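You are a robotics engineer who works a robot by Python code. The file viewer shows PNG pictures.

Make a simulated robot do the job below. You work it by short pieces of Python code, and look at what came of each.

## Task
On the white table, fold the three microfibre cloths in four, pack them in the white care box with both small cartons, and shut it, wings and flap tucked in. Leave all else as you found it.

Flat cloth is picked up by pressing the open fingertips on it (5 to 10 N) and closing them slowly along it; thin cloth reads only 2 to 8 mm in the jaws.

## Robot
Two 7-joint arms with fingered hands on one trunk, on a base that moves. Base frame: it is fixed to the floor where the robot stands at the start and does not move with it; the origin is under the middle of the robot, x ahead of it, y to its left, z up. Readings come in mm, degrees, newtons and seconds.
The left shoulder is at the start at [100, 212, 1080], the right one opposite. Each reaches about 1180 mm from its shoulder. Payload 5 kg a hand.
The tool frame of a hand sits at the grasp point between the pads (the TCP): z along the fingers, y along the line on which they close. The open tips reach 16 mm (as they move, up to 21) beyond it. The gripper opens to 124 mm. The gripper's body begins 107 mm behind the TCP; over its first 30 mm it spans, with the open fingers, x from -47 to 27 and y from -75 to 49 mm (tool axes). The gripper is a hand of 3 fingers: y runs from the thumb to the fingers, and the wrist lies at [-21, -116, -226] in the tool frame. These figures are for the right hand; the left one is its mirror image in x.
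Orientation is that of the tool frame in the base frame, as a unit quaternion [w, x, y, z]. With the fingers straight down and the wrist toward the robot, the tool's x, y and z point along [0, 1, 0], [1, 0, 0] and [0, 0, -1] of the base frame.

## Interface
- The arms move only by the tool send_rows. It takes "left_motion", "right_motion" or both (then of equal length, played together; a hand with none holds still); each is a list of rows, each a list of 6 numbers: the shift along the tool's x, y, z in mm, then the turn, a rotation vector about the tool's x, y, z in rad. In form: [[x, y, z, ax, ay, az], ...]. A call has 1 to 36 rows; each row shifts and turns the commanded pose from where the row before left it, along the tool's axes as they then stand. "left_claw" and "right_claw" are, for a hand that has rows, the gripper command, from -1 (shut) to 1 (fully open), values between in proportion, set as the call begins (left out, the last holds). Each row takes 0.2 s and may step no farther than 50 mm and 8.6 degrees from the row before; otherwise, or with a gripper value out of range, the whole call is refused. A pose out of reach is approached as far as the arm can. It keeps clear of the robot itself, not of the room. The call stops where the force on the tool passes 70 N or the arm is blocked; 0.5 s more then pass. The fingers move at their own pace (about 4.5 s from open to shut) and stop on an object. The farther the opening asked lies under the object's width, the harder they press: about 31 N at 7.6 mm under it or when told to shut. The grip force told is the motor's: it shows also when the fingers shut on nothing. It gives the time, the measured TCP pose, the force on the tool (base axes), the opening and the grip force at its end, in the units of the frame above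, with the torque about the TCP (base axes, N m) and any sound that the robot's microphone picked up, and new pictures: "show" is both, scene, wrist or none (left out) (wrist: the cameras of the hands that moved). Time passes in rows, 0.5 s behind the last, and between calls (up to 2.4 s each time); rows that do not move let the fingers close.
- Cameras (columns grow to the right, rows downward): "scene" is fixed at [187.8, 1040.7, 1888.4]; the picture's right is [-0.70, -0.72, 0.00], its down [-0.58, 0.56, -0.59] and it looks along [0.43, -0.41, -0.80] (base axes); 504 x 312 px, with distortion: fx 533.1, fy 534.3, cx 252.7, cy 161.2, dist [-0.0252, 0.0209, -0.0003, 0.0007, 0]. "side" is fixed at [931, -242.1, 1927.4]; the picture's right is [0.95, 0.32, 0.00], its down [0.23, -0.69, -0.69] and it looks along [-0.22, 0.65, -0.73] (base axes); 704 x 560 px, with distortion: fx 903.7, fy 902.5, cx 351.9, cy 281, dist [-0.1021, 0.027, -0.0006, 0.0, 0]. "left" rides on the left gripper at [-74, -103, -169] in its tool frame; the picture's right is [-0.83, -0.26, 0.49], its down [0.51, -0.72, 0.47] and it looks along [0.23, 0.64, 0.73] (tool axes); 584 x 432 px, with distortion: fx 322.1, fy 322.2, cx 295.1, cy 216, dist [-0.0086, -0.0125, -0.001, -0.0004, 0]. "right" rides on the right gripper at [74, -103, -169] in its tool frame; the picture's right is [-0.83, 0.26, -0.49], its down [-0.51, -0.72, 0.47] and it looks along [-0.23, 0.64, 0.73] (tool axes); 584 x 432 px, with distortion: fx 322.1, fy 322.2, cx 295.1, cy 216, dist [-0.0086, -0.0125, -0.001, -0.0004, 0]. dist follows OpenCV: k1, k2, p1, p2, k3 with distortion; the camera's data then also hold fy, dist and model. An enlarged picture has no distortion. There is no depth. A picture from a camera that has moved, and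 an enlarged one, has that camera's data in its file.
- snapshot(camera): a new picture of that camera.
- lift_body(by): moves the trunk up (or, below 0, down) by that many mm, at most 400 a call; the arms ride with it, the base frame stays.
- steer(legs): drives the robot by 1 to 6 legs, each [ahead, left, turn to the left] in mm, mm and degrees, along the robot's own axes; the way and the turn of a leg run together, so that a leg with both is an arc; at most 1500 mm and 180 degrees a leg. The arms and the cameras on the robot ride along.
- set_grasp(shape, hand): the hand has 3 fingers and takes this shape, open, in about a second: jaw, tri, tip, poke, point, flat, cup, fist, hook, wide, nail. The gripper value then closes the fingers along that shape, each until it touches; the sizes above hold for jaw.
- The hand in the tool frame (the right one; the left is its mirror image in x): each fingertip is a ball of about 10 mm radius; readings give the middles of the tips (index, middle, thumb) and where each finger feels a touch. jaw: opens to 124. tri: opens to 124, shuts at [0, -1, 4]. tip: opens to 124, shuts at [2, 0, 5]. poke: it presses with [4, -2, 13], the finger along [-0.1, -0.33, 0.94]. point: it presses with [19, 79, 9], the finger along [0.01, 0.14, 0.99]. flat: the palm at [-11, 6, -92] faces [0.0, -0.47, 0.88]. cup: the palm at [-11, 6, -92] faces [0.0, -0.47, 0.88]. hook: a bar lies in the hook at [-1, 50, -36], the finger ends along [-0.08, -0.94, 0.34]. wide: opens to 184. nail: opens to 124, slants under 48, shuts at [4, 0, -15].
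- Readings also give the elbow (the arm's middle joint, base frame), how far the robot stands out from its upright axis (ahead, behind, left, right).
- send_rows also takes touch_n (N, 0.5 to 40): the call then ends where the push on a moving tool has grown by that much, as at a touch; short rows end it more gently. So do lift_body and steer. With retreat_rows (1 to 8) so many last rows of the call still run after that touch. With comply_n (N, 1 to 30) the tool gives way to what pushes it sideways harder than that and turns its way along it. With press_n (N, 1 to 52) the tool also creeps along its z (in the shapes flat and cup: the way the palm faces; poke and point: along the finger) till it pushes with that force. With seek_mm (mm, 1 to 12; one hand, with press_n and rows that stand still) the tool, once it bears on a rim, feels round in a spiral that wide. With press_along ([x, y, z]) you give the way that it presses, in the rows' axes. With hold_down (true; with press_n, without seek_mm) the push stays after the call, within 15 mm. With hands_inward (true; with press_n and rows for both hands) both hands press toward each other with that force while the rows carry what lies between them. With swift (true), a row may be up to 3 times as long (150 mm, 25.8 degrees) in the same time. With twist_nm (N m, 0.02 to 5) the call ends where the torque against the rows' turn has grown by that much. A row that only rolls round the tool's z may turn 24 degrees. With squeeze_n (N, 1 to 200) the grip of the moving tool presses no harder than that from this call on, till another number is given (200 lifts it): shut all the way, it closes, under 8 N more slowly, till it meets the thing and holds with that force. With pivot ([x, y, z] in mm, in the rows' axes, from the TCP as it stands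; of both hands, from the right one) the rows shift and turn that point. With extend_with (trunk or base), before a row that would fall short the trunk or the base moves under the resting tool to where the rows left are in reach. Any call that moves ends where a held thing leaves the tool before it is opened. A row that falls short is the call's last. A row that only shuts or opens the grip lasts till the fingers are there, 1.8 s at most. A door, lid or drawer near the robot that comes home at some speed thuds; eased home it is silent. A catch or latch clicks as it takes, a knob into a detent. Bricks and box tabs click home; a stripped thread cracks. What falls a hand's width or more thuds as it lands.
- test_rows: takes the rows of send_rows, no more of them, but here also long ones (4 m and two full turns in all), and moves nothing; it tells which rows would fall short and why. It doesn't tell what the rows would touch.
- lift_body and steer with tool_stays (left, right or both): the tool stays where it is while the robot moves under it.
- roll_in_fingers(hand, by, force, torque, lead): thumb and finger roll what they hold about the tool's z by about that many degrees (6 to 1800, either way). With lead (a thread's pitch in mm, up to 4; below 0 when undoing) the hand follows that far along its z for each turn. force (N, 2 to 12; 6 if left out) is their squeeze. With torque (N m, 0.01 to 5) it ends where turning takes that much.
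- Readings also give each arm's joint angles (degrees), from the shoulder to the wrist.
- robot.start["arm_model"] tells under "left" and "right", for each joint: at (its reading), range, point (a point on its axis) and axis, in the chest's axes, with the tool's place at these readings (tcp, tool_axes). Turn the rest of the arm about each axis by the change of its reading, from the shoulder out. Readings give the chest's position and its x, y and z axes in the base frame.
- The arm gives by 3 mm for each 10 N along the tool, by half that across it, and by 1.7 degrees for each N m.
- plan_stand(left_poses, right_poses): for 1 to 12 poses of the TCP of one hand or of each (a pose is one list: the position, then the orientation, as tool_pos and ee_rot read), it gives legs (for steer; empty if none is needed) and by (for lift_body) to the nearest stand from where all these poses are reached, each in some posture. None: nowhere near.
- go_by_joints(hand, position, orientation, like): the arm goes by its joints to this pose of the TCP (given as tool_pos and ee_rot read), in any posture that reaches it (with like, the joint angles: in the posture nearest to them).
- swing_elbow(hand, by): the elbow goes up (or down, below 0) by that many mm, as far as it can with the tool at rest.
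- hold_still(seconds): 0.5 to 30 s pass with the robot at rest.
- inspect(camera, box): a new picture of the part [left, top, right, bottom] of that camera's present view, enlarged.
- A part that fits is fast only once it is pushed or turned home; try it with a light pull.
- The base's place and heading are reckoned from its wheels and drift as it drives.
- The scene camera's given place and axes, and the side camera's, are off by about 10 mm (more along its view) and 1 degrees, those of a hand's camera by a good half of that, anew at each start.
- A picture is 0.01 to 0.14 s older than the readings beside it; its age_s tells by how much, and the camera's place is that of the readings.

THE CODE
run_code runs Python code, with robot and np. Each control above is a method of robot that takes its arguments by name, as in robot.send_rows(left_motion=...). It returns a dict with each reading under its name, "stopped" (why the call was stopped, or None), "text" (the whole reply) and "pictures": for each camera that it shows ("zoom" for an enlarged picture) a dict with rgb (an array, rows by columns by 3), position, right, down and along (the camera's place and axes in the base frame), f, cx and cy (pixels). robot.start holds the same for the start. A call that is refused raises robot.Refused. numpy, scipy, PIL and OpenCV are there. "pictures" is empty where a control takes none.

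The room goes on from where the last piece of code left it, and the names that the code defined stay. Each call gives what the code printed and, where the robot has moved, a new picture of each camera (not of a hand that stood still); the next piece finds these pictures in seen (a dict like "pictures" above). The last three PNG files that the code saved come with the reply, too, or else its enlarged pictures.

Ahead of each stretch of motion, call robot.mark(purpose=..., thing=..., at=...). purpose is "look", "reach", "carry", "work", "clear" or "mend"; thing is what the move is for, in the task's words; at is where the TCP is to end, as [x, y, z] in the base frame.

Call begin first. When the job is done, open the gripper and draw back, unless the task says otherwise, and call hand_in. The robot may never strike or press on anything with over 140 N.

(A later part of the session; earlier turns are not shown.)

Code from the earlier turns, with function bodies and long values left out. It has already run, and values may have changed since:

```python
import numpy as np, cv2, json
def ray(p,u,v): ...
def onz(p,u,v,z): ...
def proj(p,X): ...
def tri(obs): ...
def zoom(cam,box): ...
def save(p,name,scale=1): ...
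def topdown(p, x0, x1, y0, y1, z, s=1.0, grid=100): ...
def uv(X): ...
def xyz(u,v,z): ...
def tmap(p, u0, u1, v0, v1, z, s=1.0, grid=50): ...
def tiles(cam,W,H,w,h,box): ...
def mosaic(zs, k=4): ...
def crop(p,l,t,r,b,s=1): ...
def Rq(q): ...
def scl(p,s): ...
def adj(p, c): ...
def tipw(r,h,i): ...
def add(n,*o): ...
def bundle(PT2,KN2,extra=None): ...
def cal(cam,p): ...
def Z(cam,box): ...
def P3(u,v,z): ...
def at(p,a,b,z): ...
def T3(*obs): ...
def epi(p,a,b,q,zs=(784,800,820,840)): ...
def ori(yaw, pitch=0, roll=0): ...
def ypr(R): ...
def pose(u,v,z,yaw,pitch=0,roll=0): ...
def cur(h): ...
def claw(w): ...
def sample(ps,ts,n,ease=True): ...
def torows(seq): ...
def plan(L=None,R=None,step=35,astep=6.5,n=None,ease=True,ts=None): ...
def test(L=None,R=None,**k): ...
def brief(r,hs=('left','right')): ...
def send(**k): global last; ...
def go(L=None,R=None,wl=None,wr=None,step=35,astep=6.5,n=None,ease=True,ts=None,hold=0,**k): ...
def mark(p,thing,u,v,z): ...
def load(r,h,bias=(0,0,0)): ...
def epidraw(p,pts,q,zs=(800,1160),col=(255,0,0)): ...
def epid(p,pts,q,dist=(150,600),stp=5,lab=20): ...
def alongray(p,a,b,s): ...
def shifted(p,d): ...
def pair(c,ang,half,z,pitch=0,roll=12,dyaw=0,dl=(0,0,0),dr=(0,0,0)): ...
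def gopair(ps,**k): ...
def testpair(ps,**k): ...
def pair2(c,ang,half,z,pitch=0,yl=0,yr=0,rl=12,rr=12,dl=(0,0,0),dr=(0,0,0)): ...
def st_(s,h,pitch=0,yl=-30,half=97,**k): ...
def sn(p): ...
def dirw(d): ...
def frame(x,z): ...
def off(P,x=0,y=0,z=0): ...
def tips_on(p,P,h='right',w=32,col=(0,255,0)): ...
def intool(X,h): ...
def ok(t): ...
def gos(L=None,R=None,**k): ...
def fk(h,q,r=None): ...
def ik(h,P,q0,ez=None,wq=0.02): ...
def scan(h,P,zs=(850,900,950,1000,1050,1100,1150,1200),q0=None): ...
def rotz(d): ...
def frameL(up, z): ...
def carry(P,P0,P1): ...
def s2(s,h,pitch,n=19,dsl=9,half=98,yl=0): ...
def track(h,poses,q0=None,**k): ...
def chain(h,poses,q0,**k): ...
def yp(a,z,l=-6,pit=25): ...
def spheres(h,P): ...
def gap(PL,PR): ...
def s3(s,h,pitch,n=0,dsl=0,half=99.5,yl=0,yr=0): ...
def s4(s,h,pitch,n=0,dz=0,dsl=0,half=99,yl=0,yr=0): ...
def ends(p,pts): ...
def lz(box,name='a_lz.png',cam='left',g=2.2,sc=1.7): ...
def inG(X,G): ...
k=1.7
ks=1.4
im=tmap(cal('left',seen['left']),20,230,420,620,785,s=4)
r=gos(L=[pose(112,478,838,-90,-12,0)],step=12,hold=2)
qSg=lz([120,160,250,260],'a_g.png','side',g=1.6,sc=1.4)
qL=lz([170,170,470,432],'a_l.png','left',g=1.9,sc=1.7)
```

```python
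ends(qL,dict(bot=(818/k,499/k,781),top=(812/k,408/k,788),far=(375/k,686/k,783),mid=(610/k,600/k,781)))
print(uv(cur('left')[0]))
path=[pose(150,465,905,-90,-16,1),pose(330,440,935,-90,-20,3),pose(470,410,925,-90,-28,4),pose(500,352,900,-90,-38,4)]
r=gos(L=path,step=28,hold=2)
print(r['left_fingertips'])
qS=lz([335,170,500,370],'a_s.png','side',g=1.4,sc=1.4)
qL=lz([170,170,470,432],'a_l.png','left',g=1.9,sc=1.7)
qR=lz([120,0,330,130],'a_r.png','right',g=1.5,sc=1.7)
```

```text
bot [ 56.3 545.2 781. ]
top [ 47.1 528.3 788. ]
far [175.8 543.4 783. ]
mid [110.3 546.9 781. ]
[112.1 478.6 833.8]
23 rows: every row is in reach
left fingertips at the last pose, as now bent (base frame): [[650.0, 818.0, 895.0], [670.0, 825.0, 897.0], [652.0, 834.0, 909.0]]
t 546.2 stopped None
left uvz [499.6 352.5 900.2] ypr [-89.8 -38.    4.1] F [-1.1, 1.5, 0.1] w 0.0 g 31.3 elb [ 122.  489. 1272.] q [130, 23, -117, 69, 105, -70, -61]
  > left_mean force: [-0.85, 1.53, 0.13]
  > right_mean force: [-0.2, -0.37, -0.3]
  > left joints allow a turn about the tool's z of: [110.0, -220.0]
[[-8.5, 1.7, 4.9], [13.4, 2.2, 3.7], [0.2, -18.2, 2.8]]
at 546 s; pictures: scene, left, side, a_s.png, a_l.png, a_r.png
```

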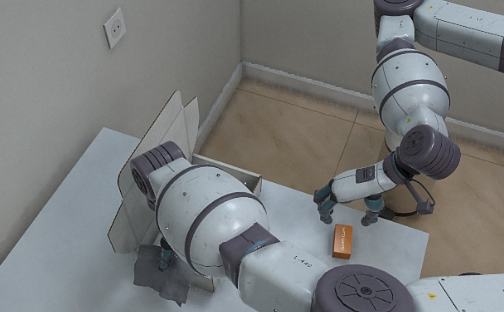

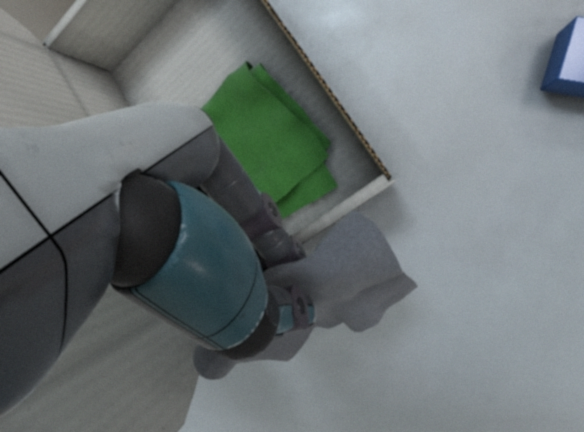

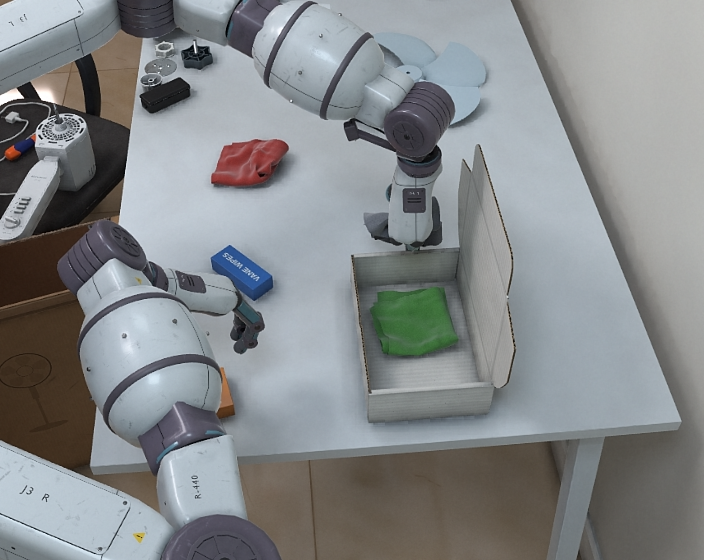

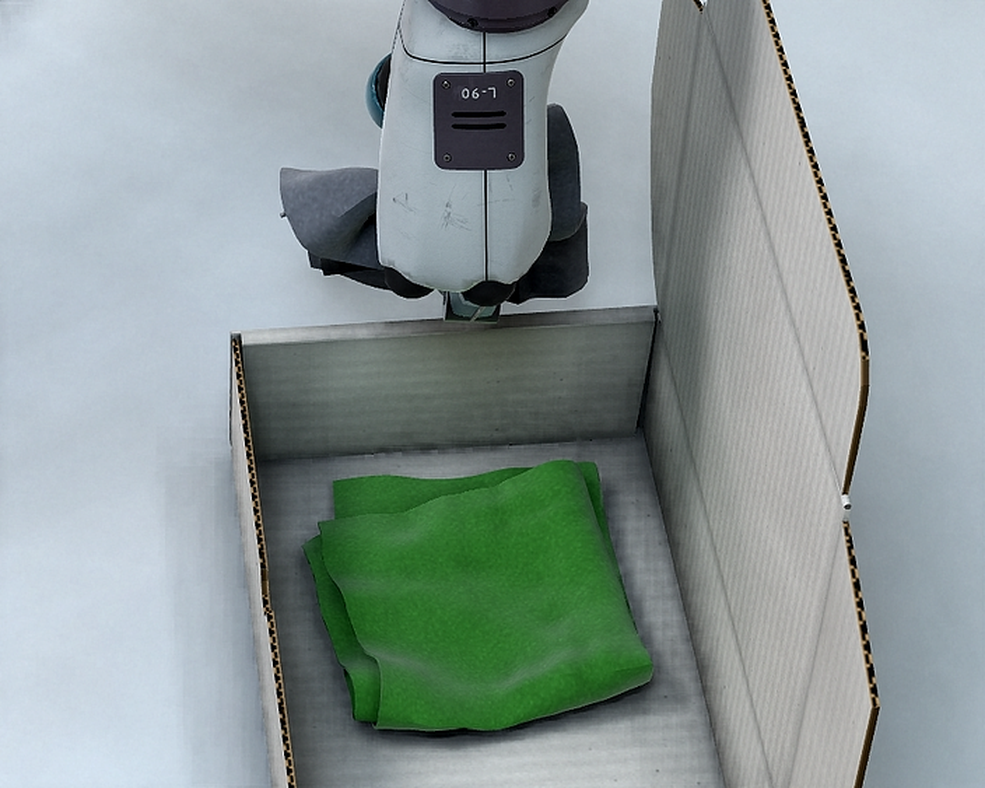

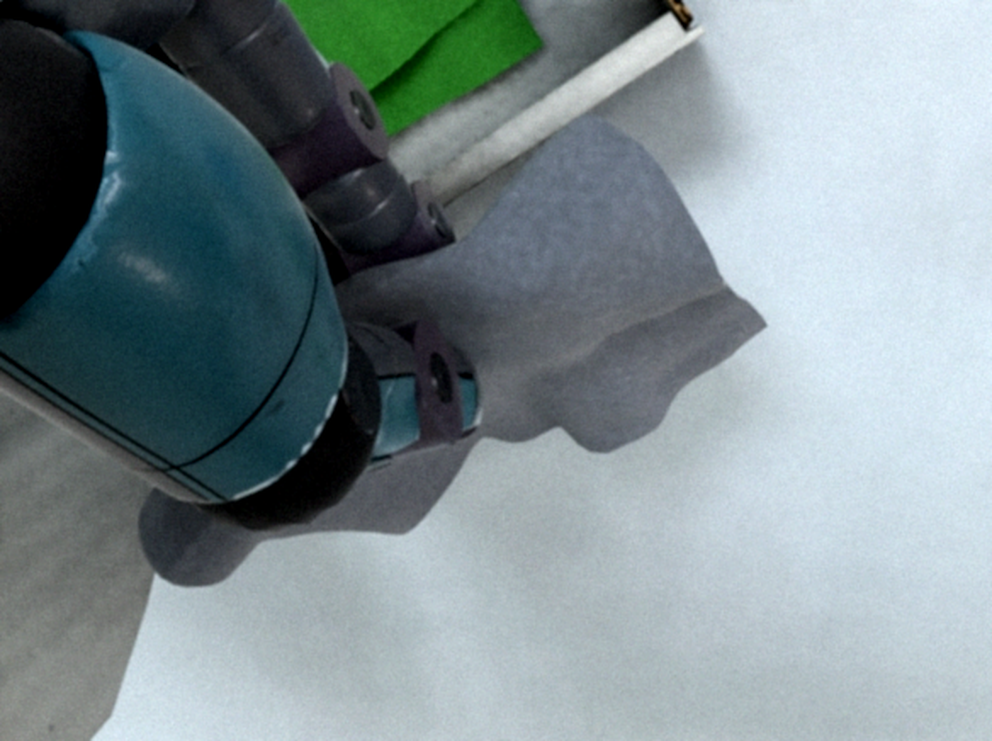

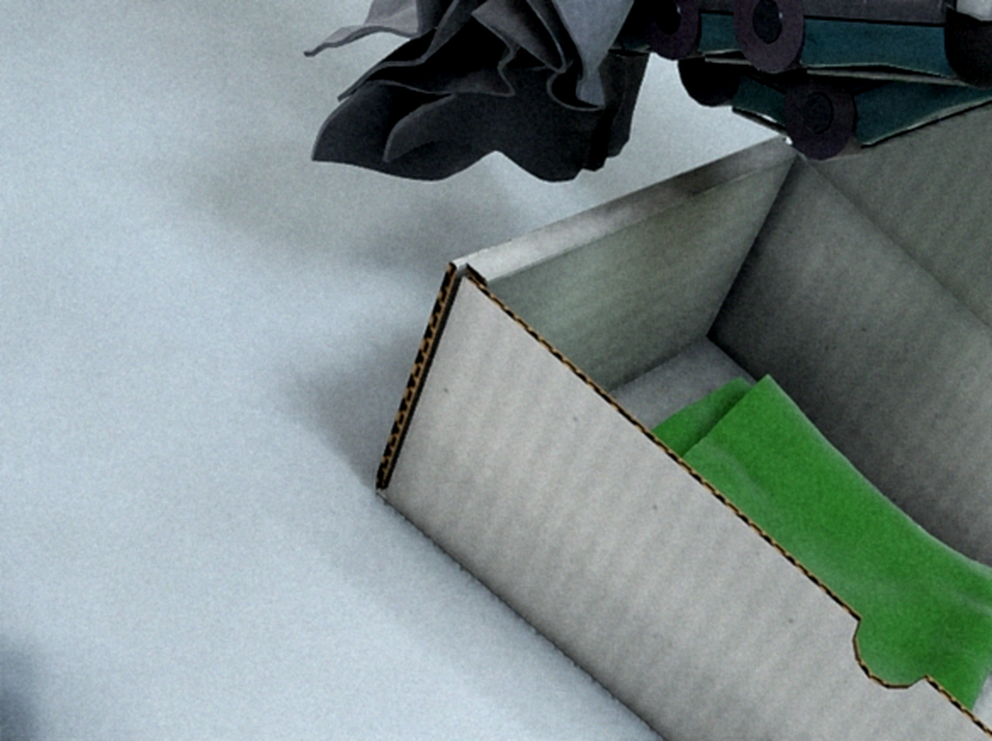

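```python
lay=[pose(502,306,884,-90,-40,4),pose(502,272,866,-90,-40,4),pose(502,250,847,-90,-40,4),pose(502,237,829,-90,-39,4)]
r=gos(L=lay,step=14,hold=2)
qS=lz([335,215,500,400],'a_s.png','side',g=1.4,sc=1.4)
qC=lz([130,180,260,300],'a_c.png','scene',g=1.9,sc=1.8)
qL=lz([170,170,500,432],'a_l.png','left',g=2.4,sc=1.7)
```

```text
13 rows: every row is in reach
left fingertips at the last pose, as now bent (base frame): [[699.0, 713.0, 824.0], [719.0, 720.0, 826.0], [702.0, 729.0, 838.0]]
t 549.5 stopped None
left uvz [501.7 236.7 829.5] ypr [-90.1 -39.1   4.1] F [-0.9, 1.6, 0.3] w 0.0 g 30.9 elb [ 161.  414. 1233.] q [126, 13, -118, 67, 103, -67, -53]
  > left_mean force: [-1.01, 1.5, 0.19]
  > right_mean force: [0.12, -0.49, -0.44]
  > left joints allow a turn about the tool's z of: [70.0, -220.0]
at 550 s; pictures: scene, left, side, a_s.png, a_c.png, a_l.png
```

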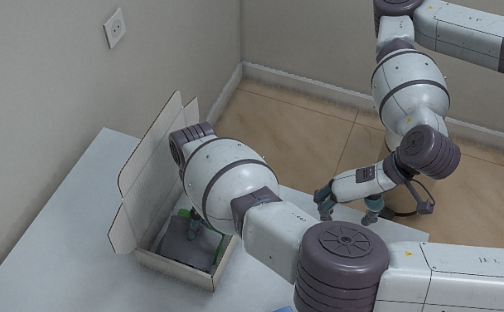

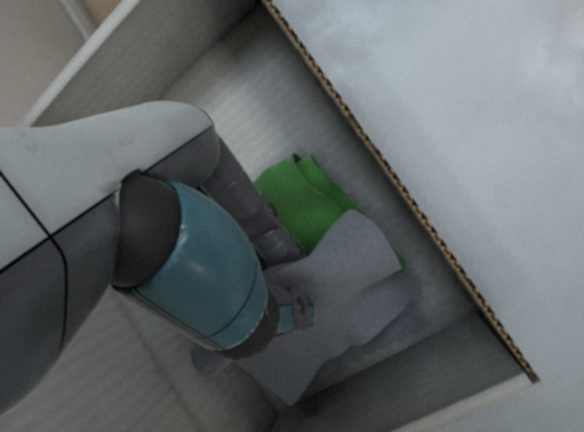

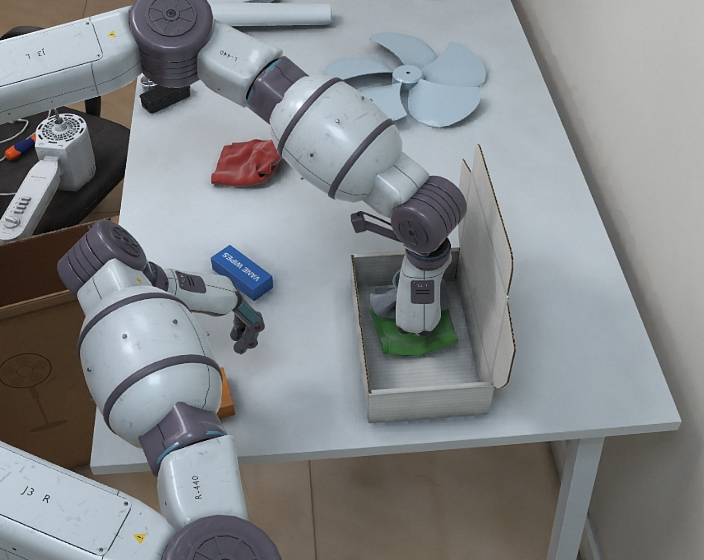

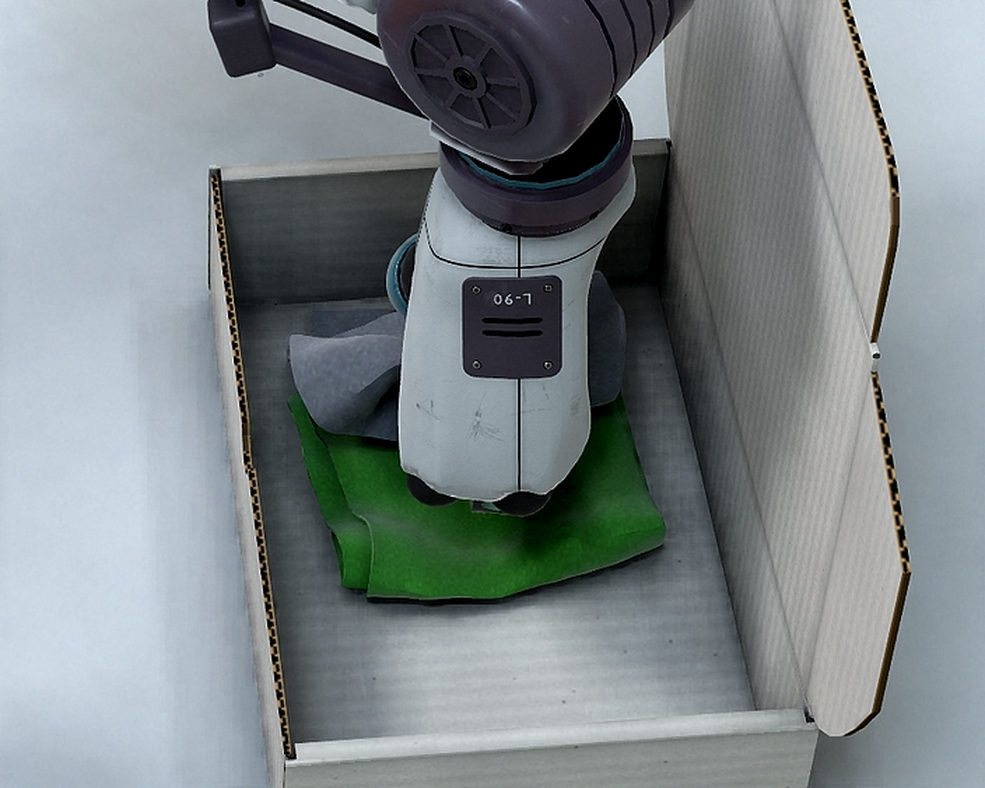

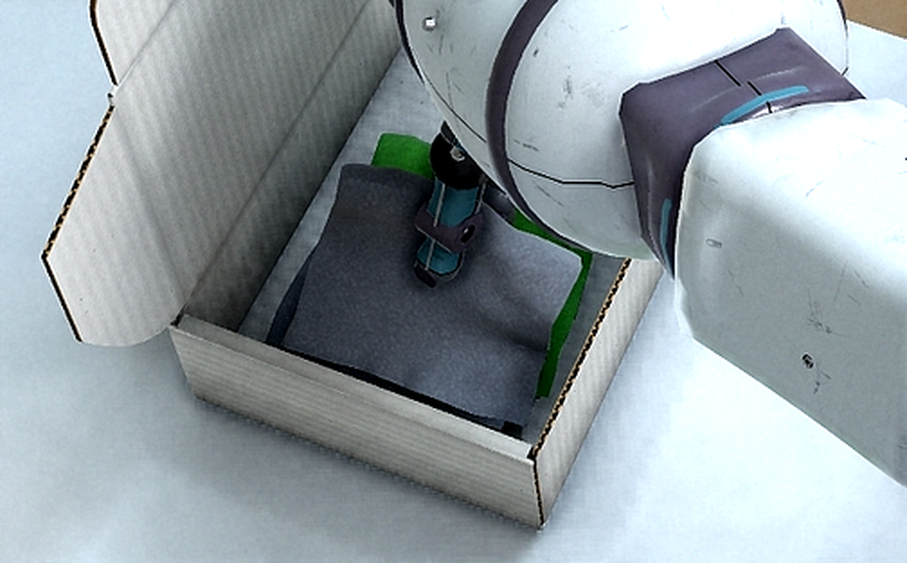

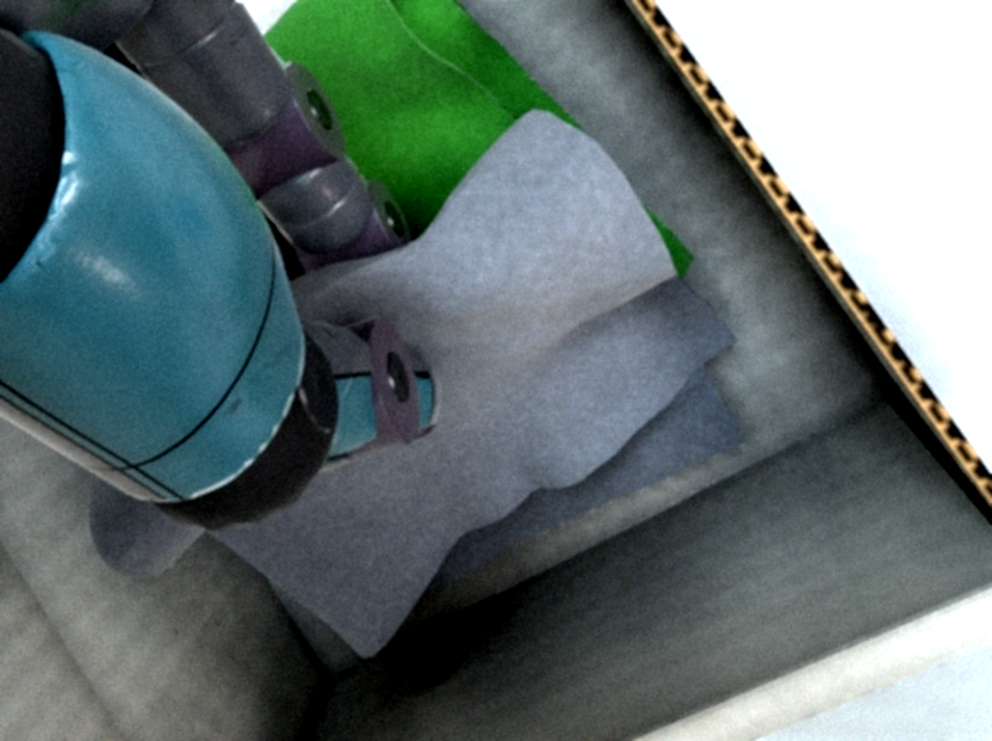

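```python
r=gos(L=[pose(502,224,825,-90,-41,4)],step=8)
mark('clear','grey cloth',490,185,925)
r=go(L=[pose(502,221,832,-90,-41,4)],wl=32,n=5,hold=3)
r=gos(L=[pose(502,196,848,-90,-39,4),pose(498,178,875,-90,-34,4),pose(490,185,930,-88,-24,4)],step=18,hold=1)
qS=lz([335,215,500,400],'a_s.png','side',g=1.4,sc=1.4)
qC=lz([130,180,260,300],'a_c.png','scene',g=1.9,sc=1.8)
qL=lz([250,220,500,432],'a_l.png','left',g=2.2,sc=1.7)
```

```text
3 rows: every row is in reach
left fingertips at the last pose, as now bent (base frame): [[705.0, 702.0, 819.0], [724.0, 709.0, 821.0], [707.0, 717.0, 834.0]]
t 550.4 stopped None
left uvz [502.3 224.3 825.1] ypr [-90.2 -40.9   4. ] F [-0.7, 1.8, 0.3] w 0.0 g 30.7 elb [ 166.  396. 1234.] q [125, 10, -119, 66, 103, -67, -52]
  > left joints allow a turn about the tool's z of: [60.0, -200.0]
t 552.3 stopped None
left uvz [502.4 220.3 831.9] ypr [-89.7 -40.8   3.9] F [-1.0, 1.7, 0.3] w 32.5 g 0.0 elb [ 167.  395. 1237.] q [126, 10, -119, 66, 103, -68, -51]
  > left_mean force: [-1.02, 1.8, 0.29]
  > right_mean force: [0.05, -0.43, -0.15]
  > left joints allow a turn about the tool's z of: [60.0, -210.0]
9 rows: every row is in reach
left fingertips at the last pose, as now bent (base frame): [[719.0, 639.0, 914.0], [740.0, 649.0, 915.0], [706.0, 686.0, 937.0]]
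t 554.8 stopped None
left uvz [489.4 184.8 930.2] ypr [-88.2 -24.3   4.3] F [-0.8, 1.4, 0.0] w 32.5 g 0.0 elb [ 141.  451. 1273.] q [130, 18, -110, 72, 112, -66, -52]
  > left joints allow a turn about the tool's z of: [110.0, -220.0]
at 555 s; pictures: scene, left, side, a_s.png, a_c.png, a_l.png
```

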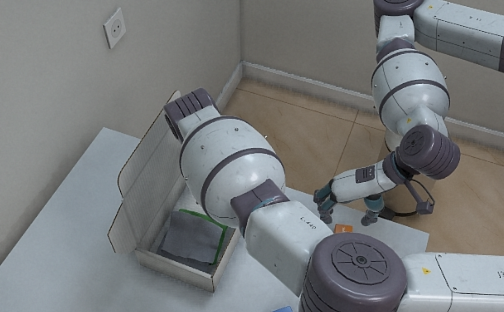

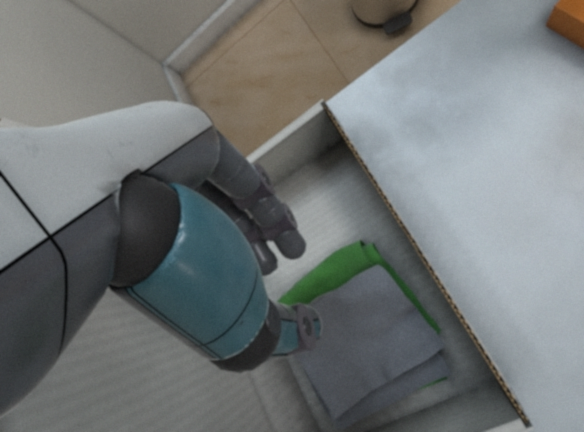

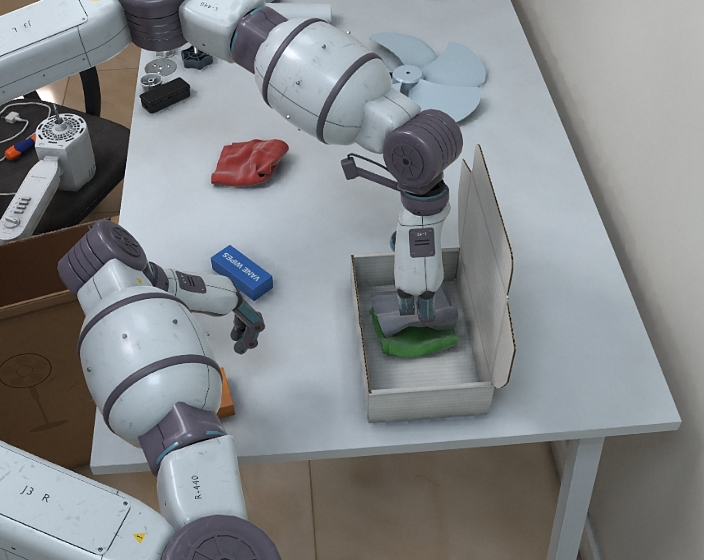

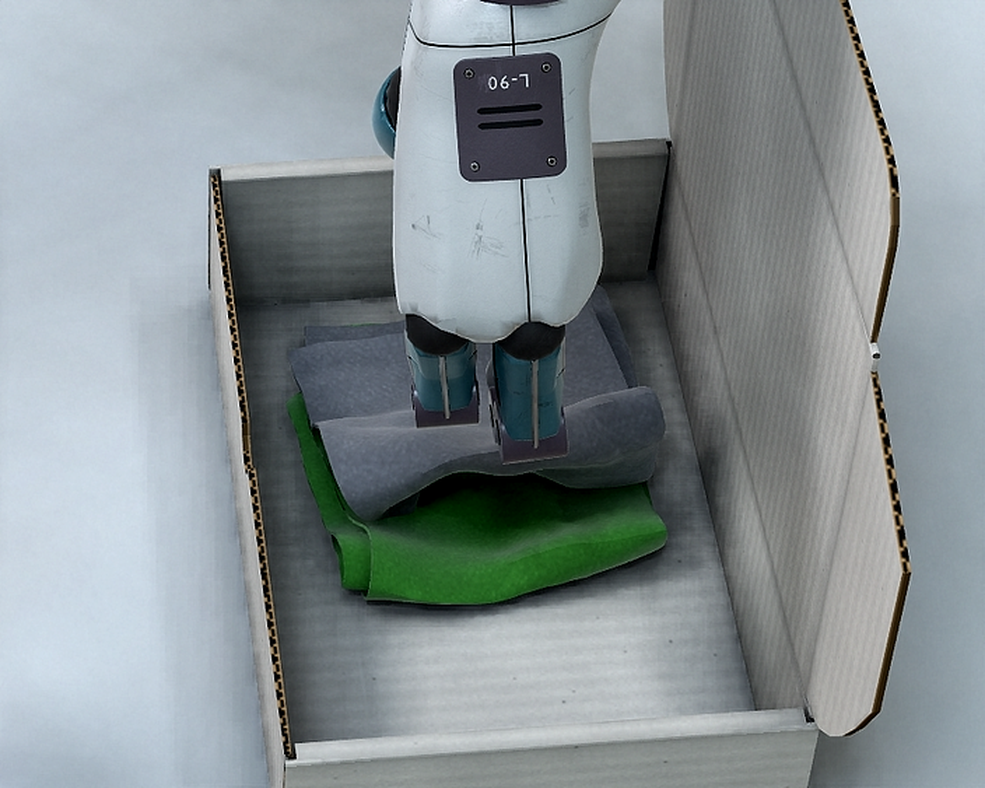

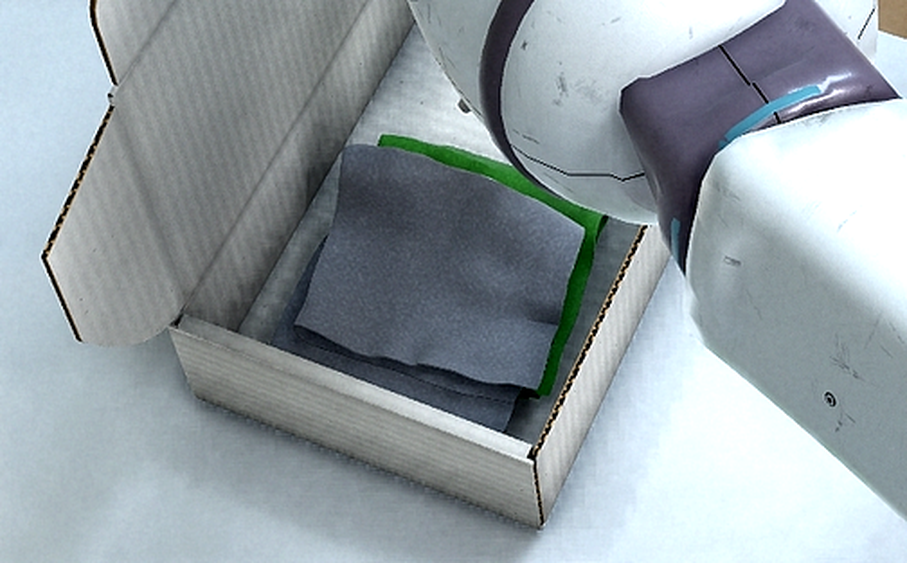

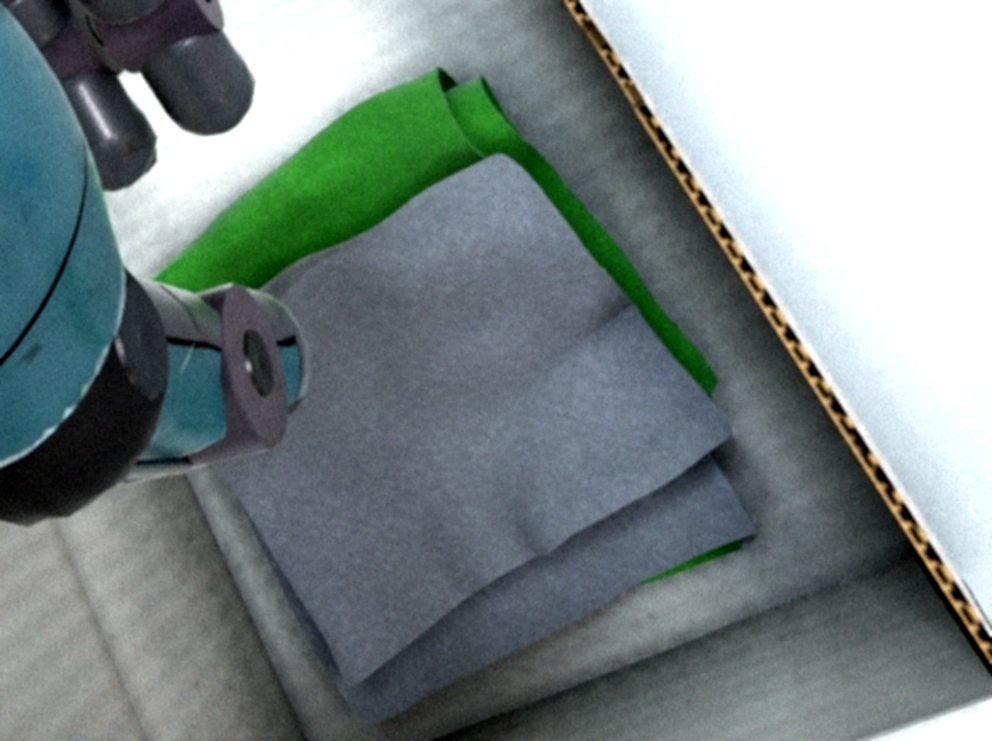

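```python
kc=1.8
print('crease -u',T3((qL,500/k,155/k),(qS,368/ks,520/ks),(qC,586/kc,228/kc)))
print('crease +u',T3((qS,655/ks,392/ks),(qC,345/kc,149/kc)))
print('crease mid',T3((qS,470/ks,472/ks),(qC,490/kc,180/kc)))
print('top end -u',T3((qS,289/ks,350/ks),(qC,538/kc,389/kc)),T3((qL,735/k,437/k),(qS,289/ks,350/ks)))
print('top end +u',T3((qS,598/ks,286/ks),(qC,295/kc,325/kc)),T3((qL,353/k,685/k),(qS,598/ks,286/ks)))
print('green crease -u',T3((qS,367/ks,598/ks),(qL,440/k,68/k)),at(qS,367/ks,598/ks,790),at(qS,480/ks,603/ks,790),at(qS,666/ks,540/ks,795))
im=tmap(cal('left',seen['left']),390,620,100,350,800,s=3.4); save(np.clip((im-30.)*2,0,255),'a_map.png')
```

```text
crease -u (array([454.2, 188.7, 807.4]), [7.7, 4.6, 7.0])
crease +u (array([566.8, 205.9, 846. ]), [0.0, 0.0])
crease mid (array([497.1, 187. , 829.9]), [1.8, 1.8])
top end -u (array([436.4, 271.7, 808.9]), [0.4, 0.4]) (array([439.4, 285.3, 793.9]), [1.0, 1.0])
top end +u (array([558.2, 287.6, 816.3]), [2.4, 2.4]) (array([564.9, 304.2, 799.7]), [0.6, 0.6])
green crease -u (array([458.1, 165.1, 786.4]), [2.5, 2.5]) [455.1 161.8 790. ] [497.  155.8 790. ] [570.4 175.8 795. ]
at 555 s; pictures: a_map.png
```

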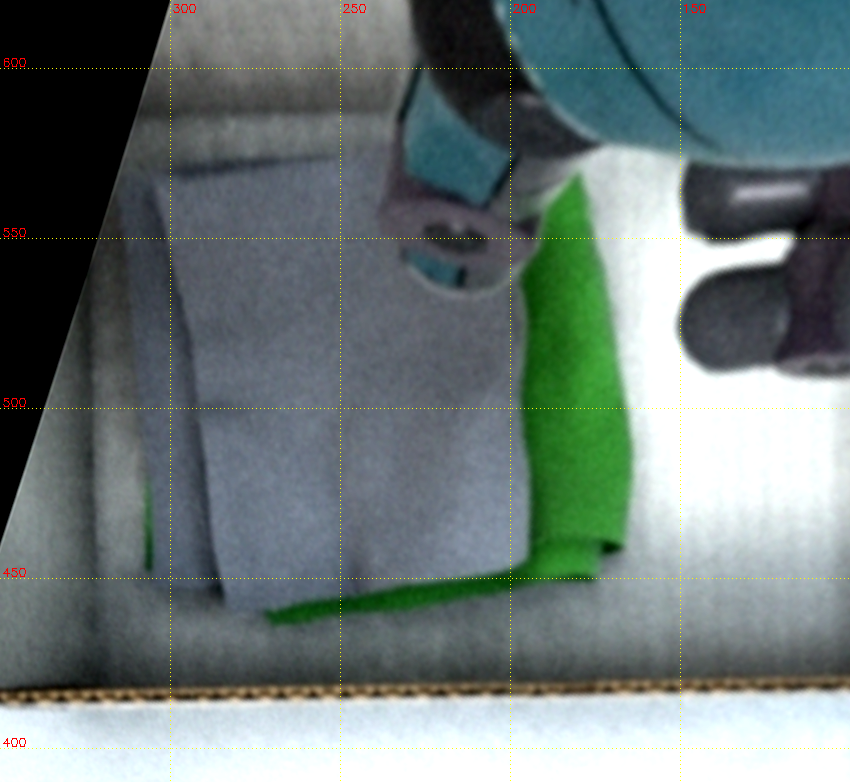

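```python
mark('reach','red cloth',228,617,795)
r=gos(L=[pose(420,330,960,-89,-14,2),pose(270,570,915,-90,-3,0),pose(228,617,866,-90,-0.5,0)],wl=50,step=36,hold=1)
qSr=lz([180,100,310,200],'a_g.png','side',g=1.3,sc=1.4)
im=tips_on(qSr,cur('left'),'left',48,col=(0,255,0)); save(np.clip((im-30.)*1.3,0,255),'a_g.png',1.4)
qL=lz([170,170,470,432],'a_l.png','left',g=1.9,sc=1.7)
im=tips_on(qL,pose(228,617,793,-90,-0.5,0),'left',48,col=(0,255,0)); save(np.clip((im-30.)*1.9,0,255),'a_l.png',1.7)
```

```text
20 rows: every row is in reach
left fingertips at the last pose, as now bent (base frame): [[305.0, 923.0, 861.0], [326.0, 933.0, 861.0], [291.0, 975.0, 863.0]]
t 559.0 stopped None
left uvz [226.8 617.  866.9] ypr [-89.9  -0.6  -0.2] F [-0.2, 0.0, 0.2] w 48.4 g 0.0 elb [-182.  718. 1198.] q [121, 70, -105, 84, 129, -77, -96]
  > left joints allow a turn about the tool's z of: [100.0, -230.0]
at 559 s; pictures: scene, left, side, a_g.png, a_l.png
```

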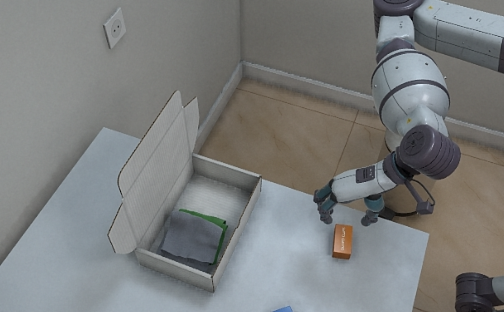

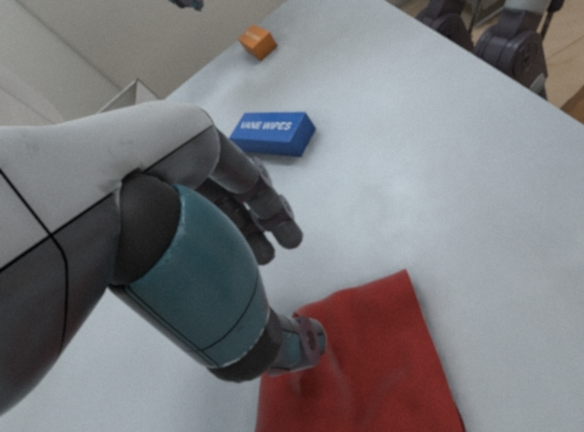

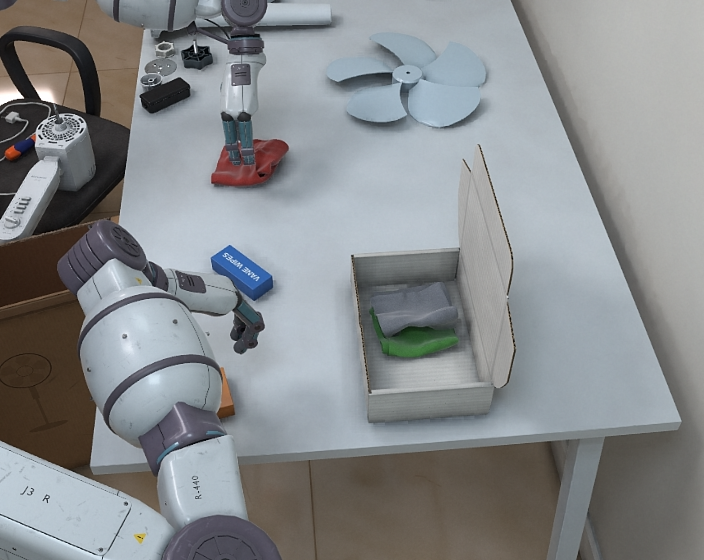

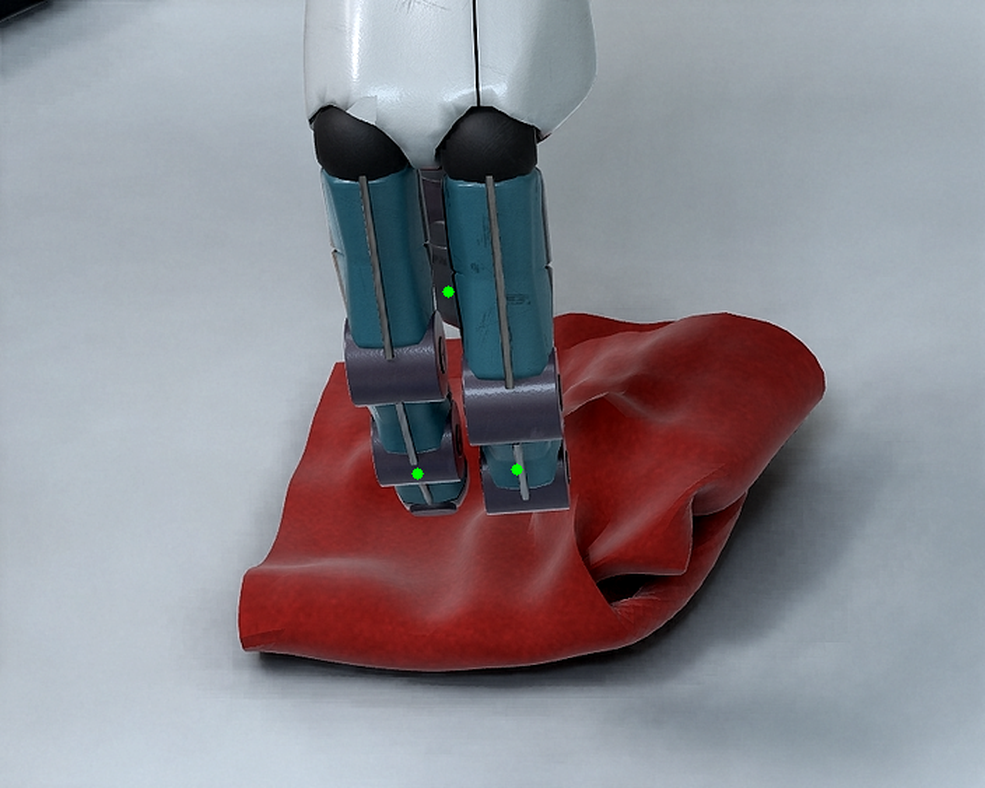

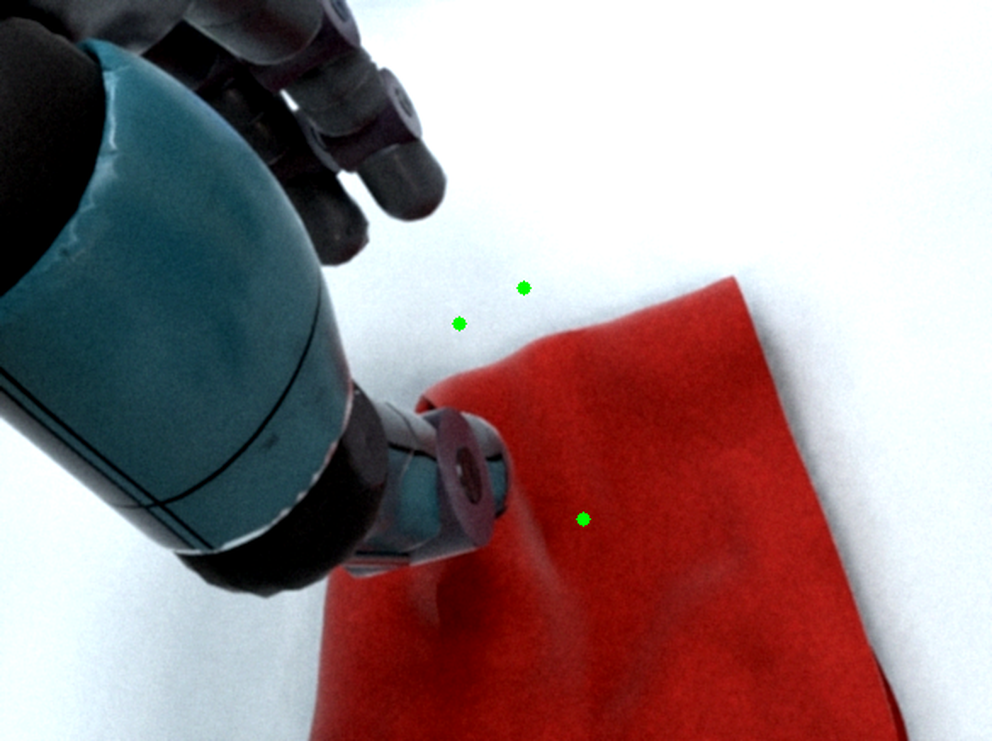

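```python
r=go(L=[pose(226,618,803,-90,-0.5,0)],step=16)
r=send(left_motion=[[0.]*6]*7,press_n=9)
print(load(r,'left'))
r=send(left_motion=[[0.]*6]*11,left_claw=-1,press_n=10)
print(r['left_fingertips'])
qSr=lz([180,100,310,200],'a_g.png','side',g=1.3,sc=1.4)
qL=lz([170,170,470,432],'a_l.png','left',g=1.9,sc=1.7)
```

```text
t 560.6 stopped None
left uvz [226.4 617.2 802.6] ypr [-89.9  -0.2  -0.1] F [-0.3, 0.2, -0.1] w 48.4 g 0.1 elb [-168.  713. 1179.] q [116, 68, -106, 82, 130, -73, -100]
  > left joints allow a turn about the tool's z of: [100.0, -230.0]
t 562.2 stopped None
left uvz [226.4 617.5 792.7] ypr [-89.9  -0.9   0.1] F [-1.2, 0.4, 8.6] w 48.7 g 0.1 elb [-167.  713. 1175.] q [114, 68, -106, 82, 129, -72, -101]
  > left_mean force: [-0.53, 0.16, 4.34]
  > right_mean force: [-0.04, -0.35, -0.47]
  > left joints allow a turn about the tool's z of: [100.0, -70.0]
[  7.7 -26.4]
t 566.8 stopped None
left uvz [226.6 617.9 792.9] ypr [-89.9  -0.6   0.1] F [-0.7, 0.3, 9.7] w 0.0 g 31.2 elb [-166.  712. 1175.] q [114, 68, -106, 81, 130, -72, -101]
  > left_mean force: [-0.73, 0.49, 9.55]
  > right_mean force: [-0.04, -0.4, -0.56]
  > left joints allow a turn about the tool's z of: [100.0, -70.0]
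[[-9.2, 1.1, 4.5], [13.8, 3.2, 3.7], [-0.1, -18.4, 2.7]]
at 567 s; pictures: scene, left, side, a_g.png, a_l.png
```

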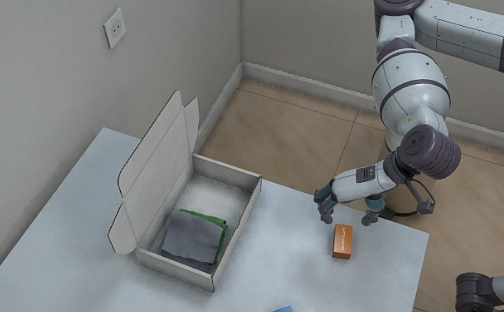

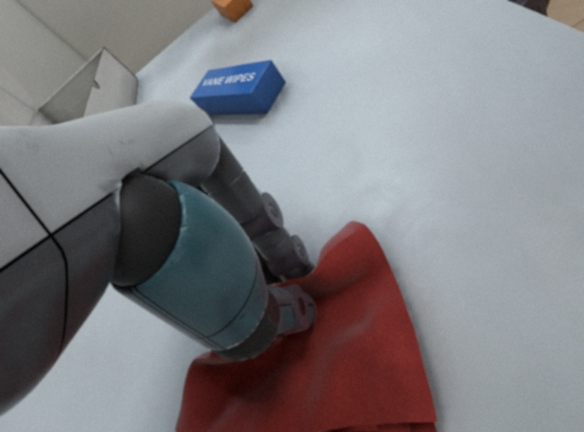

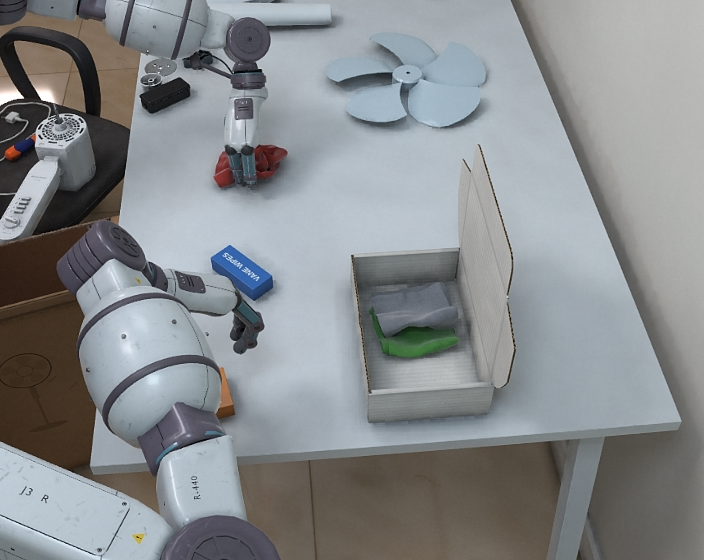

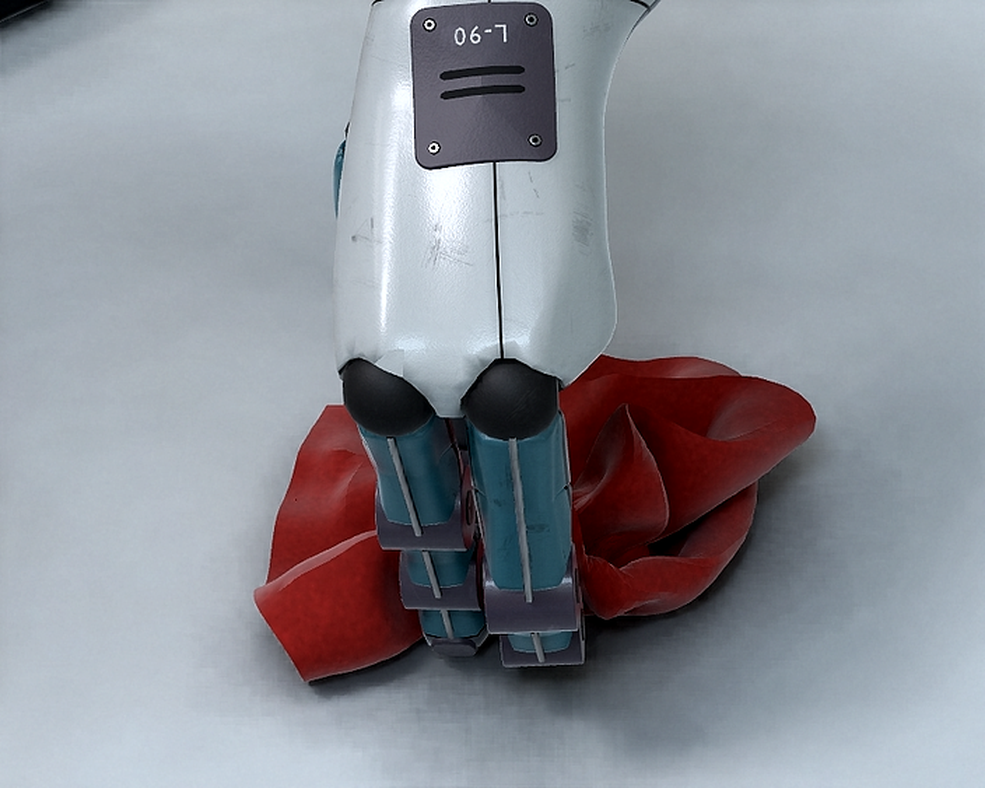

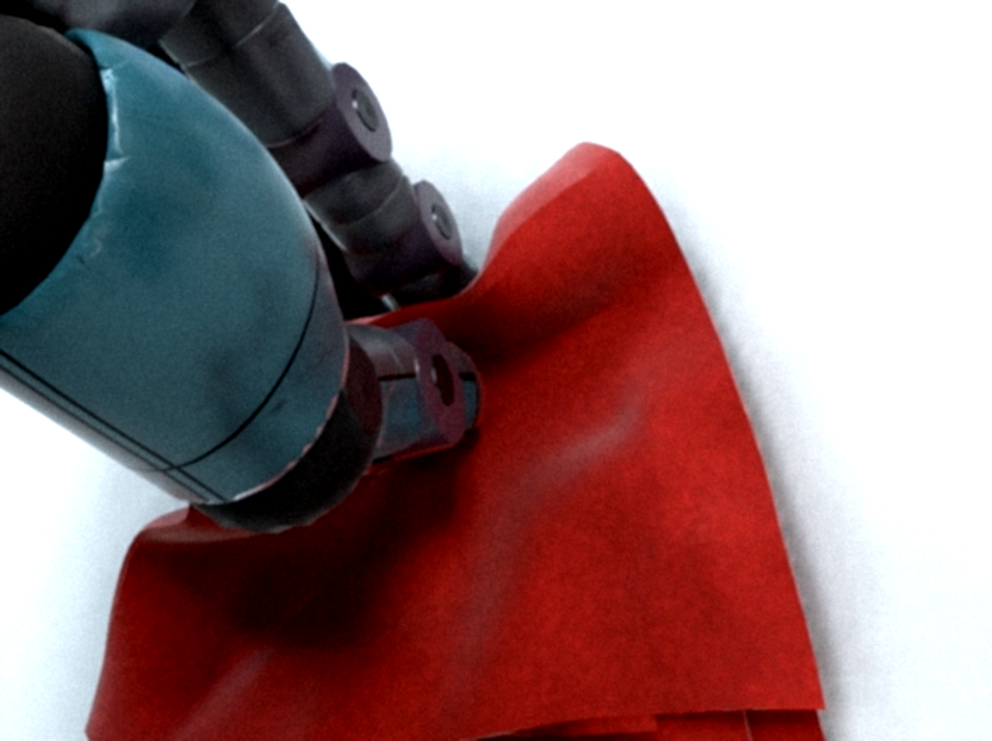

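```python
mark('carry','red cloth',497,215,845)
r=gos(L=[pose(230,606,838,-90,-10,0)],step=14,hold=1)
print(r['left_fingertips'])
qL0=lz([170,170,470,432],'a_l0.png','left',g=1.9,sc=1.7)
qSr=lz([180,100,310,200],'a_g.png','side',g=1.3,sc=1.4)
```

```text
5 rows: every row is in reach
left fingertips at the last pose, as now bent (base frame): [[300.0, 938.0, 828.0], [322.0, 945.0, 828.0], [301.0, 959.0, 833.0]]
t 568.3 stopped None
left uvz [230.  606.4 832.7] ypr [-90.   -9.5  -0.2] F [-0.5, 0.8, 0.0] w 0.0 g 31.2 elb [-174.  716. 1194.] q [120, 69, -106, 89, 119, -72, -89]
  > left joints allow a turn about the tool's z of: [110.0, -220.0]
[[-9.2, 1.1, 4.5], [13.8, 3.2, 3.7], [-0.1, -18.4, 2.7]]
at 569 s; pictures: scene, left, side, a_l0.png, a_g.png
```

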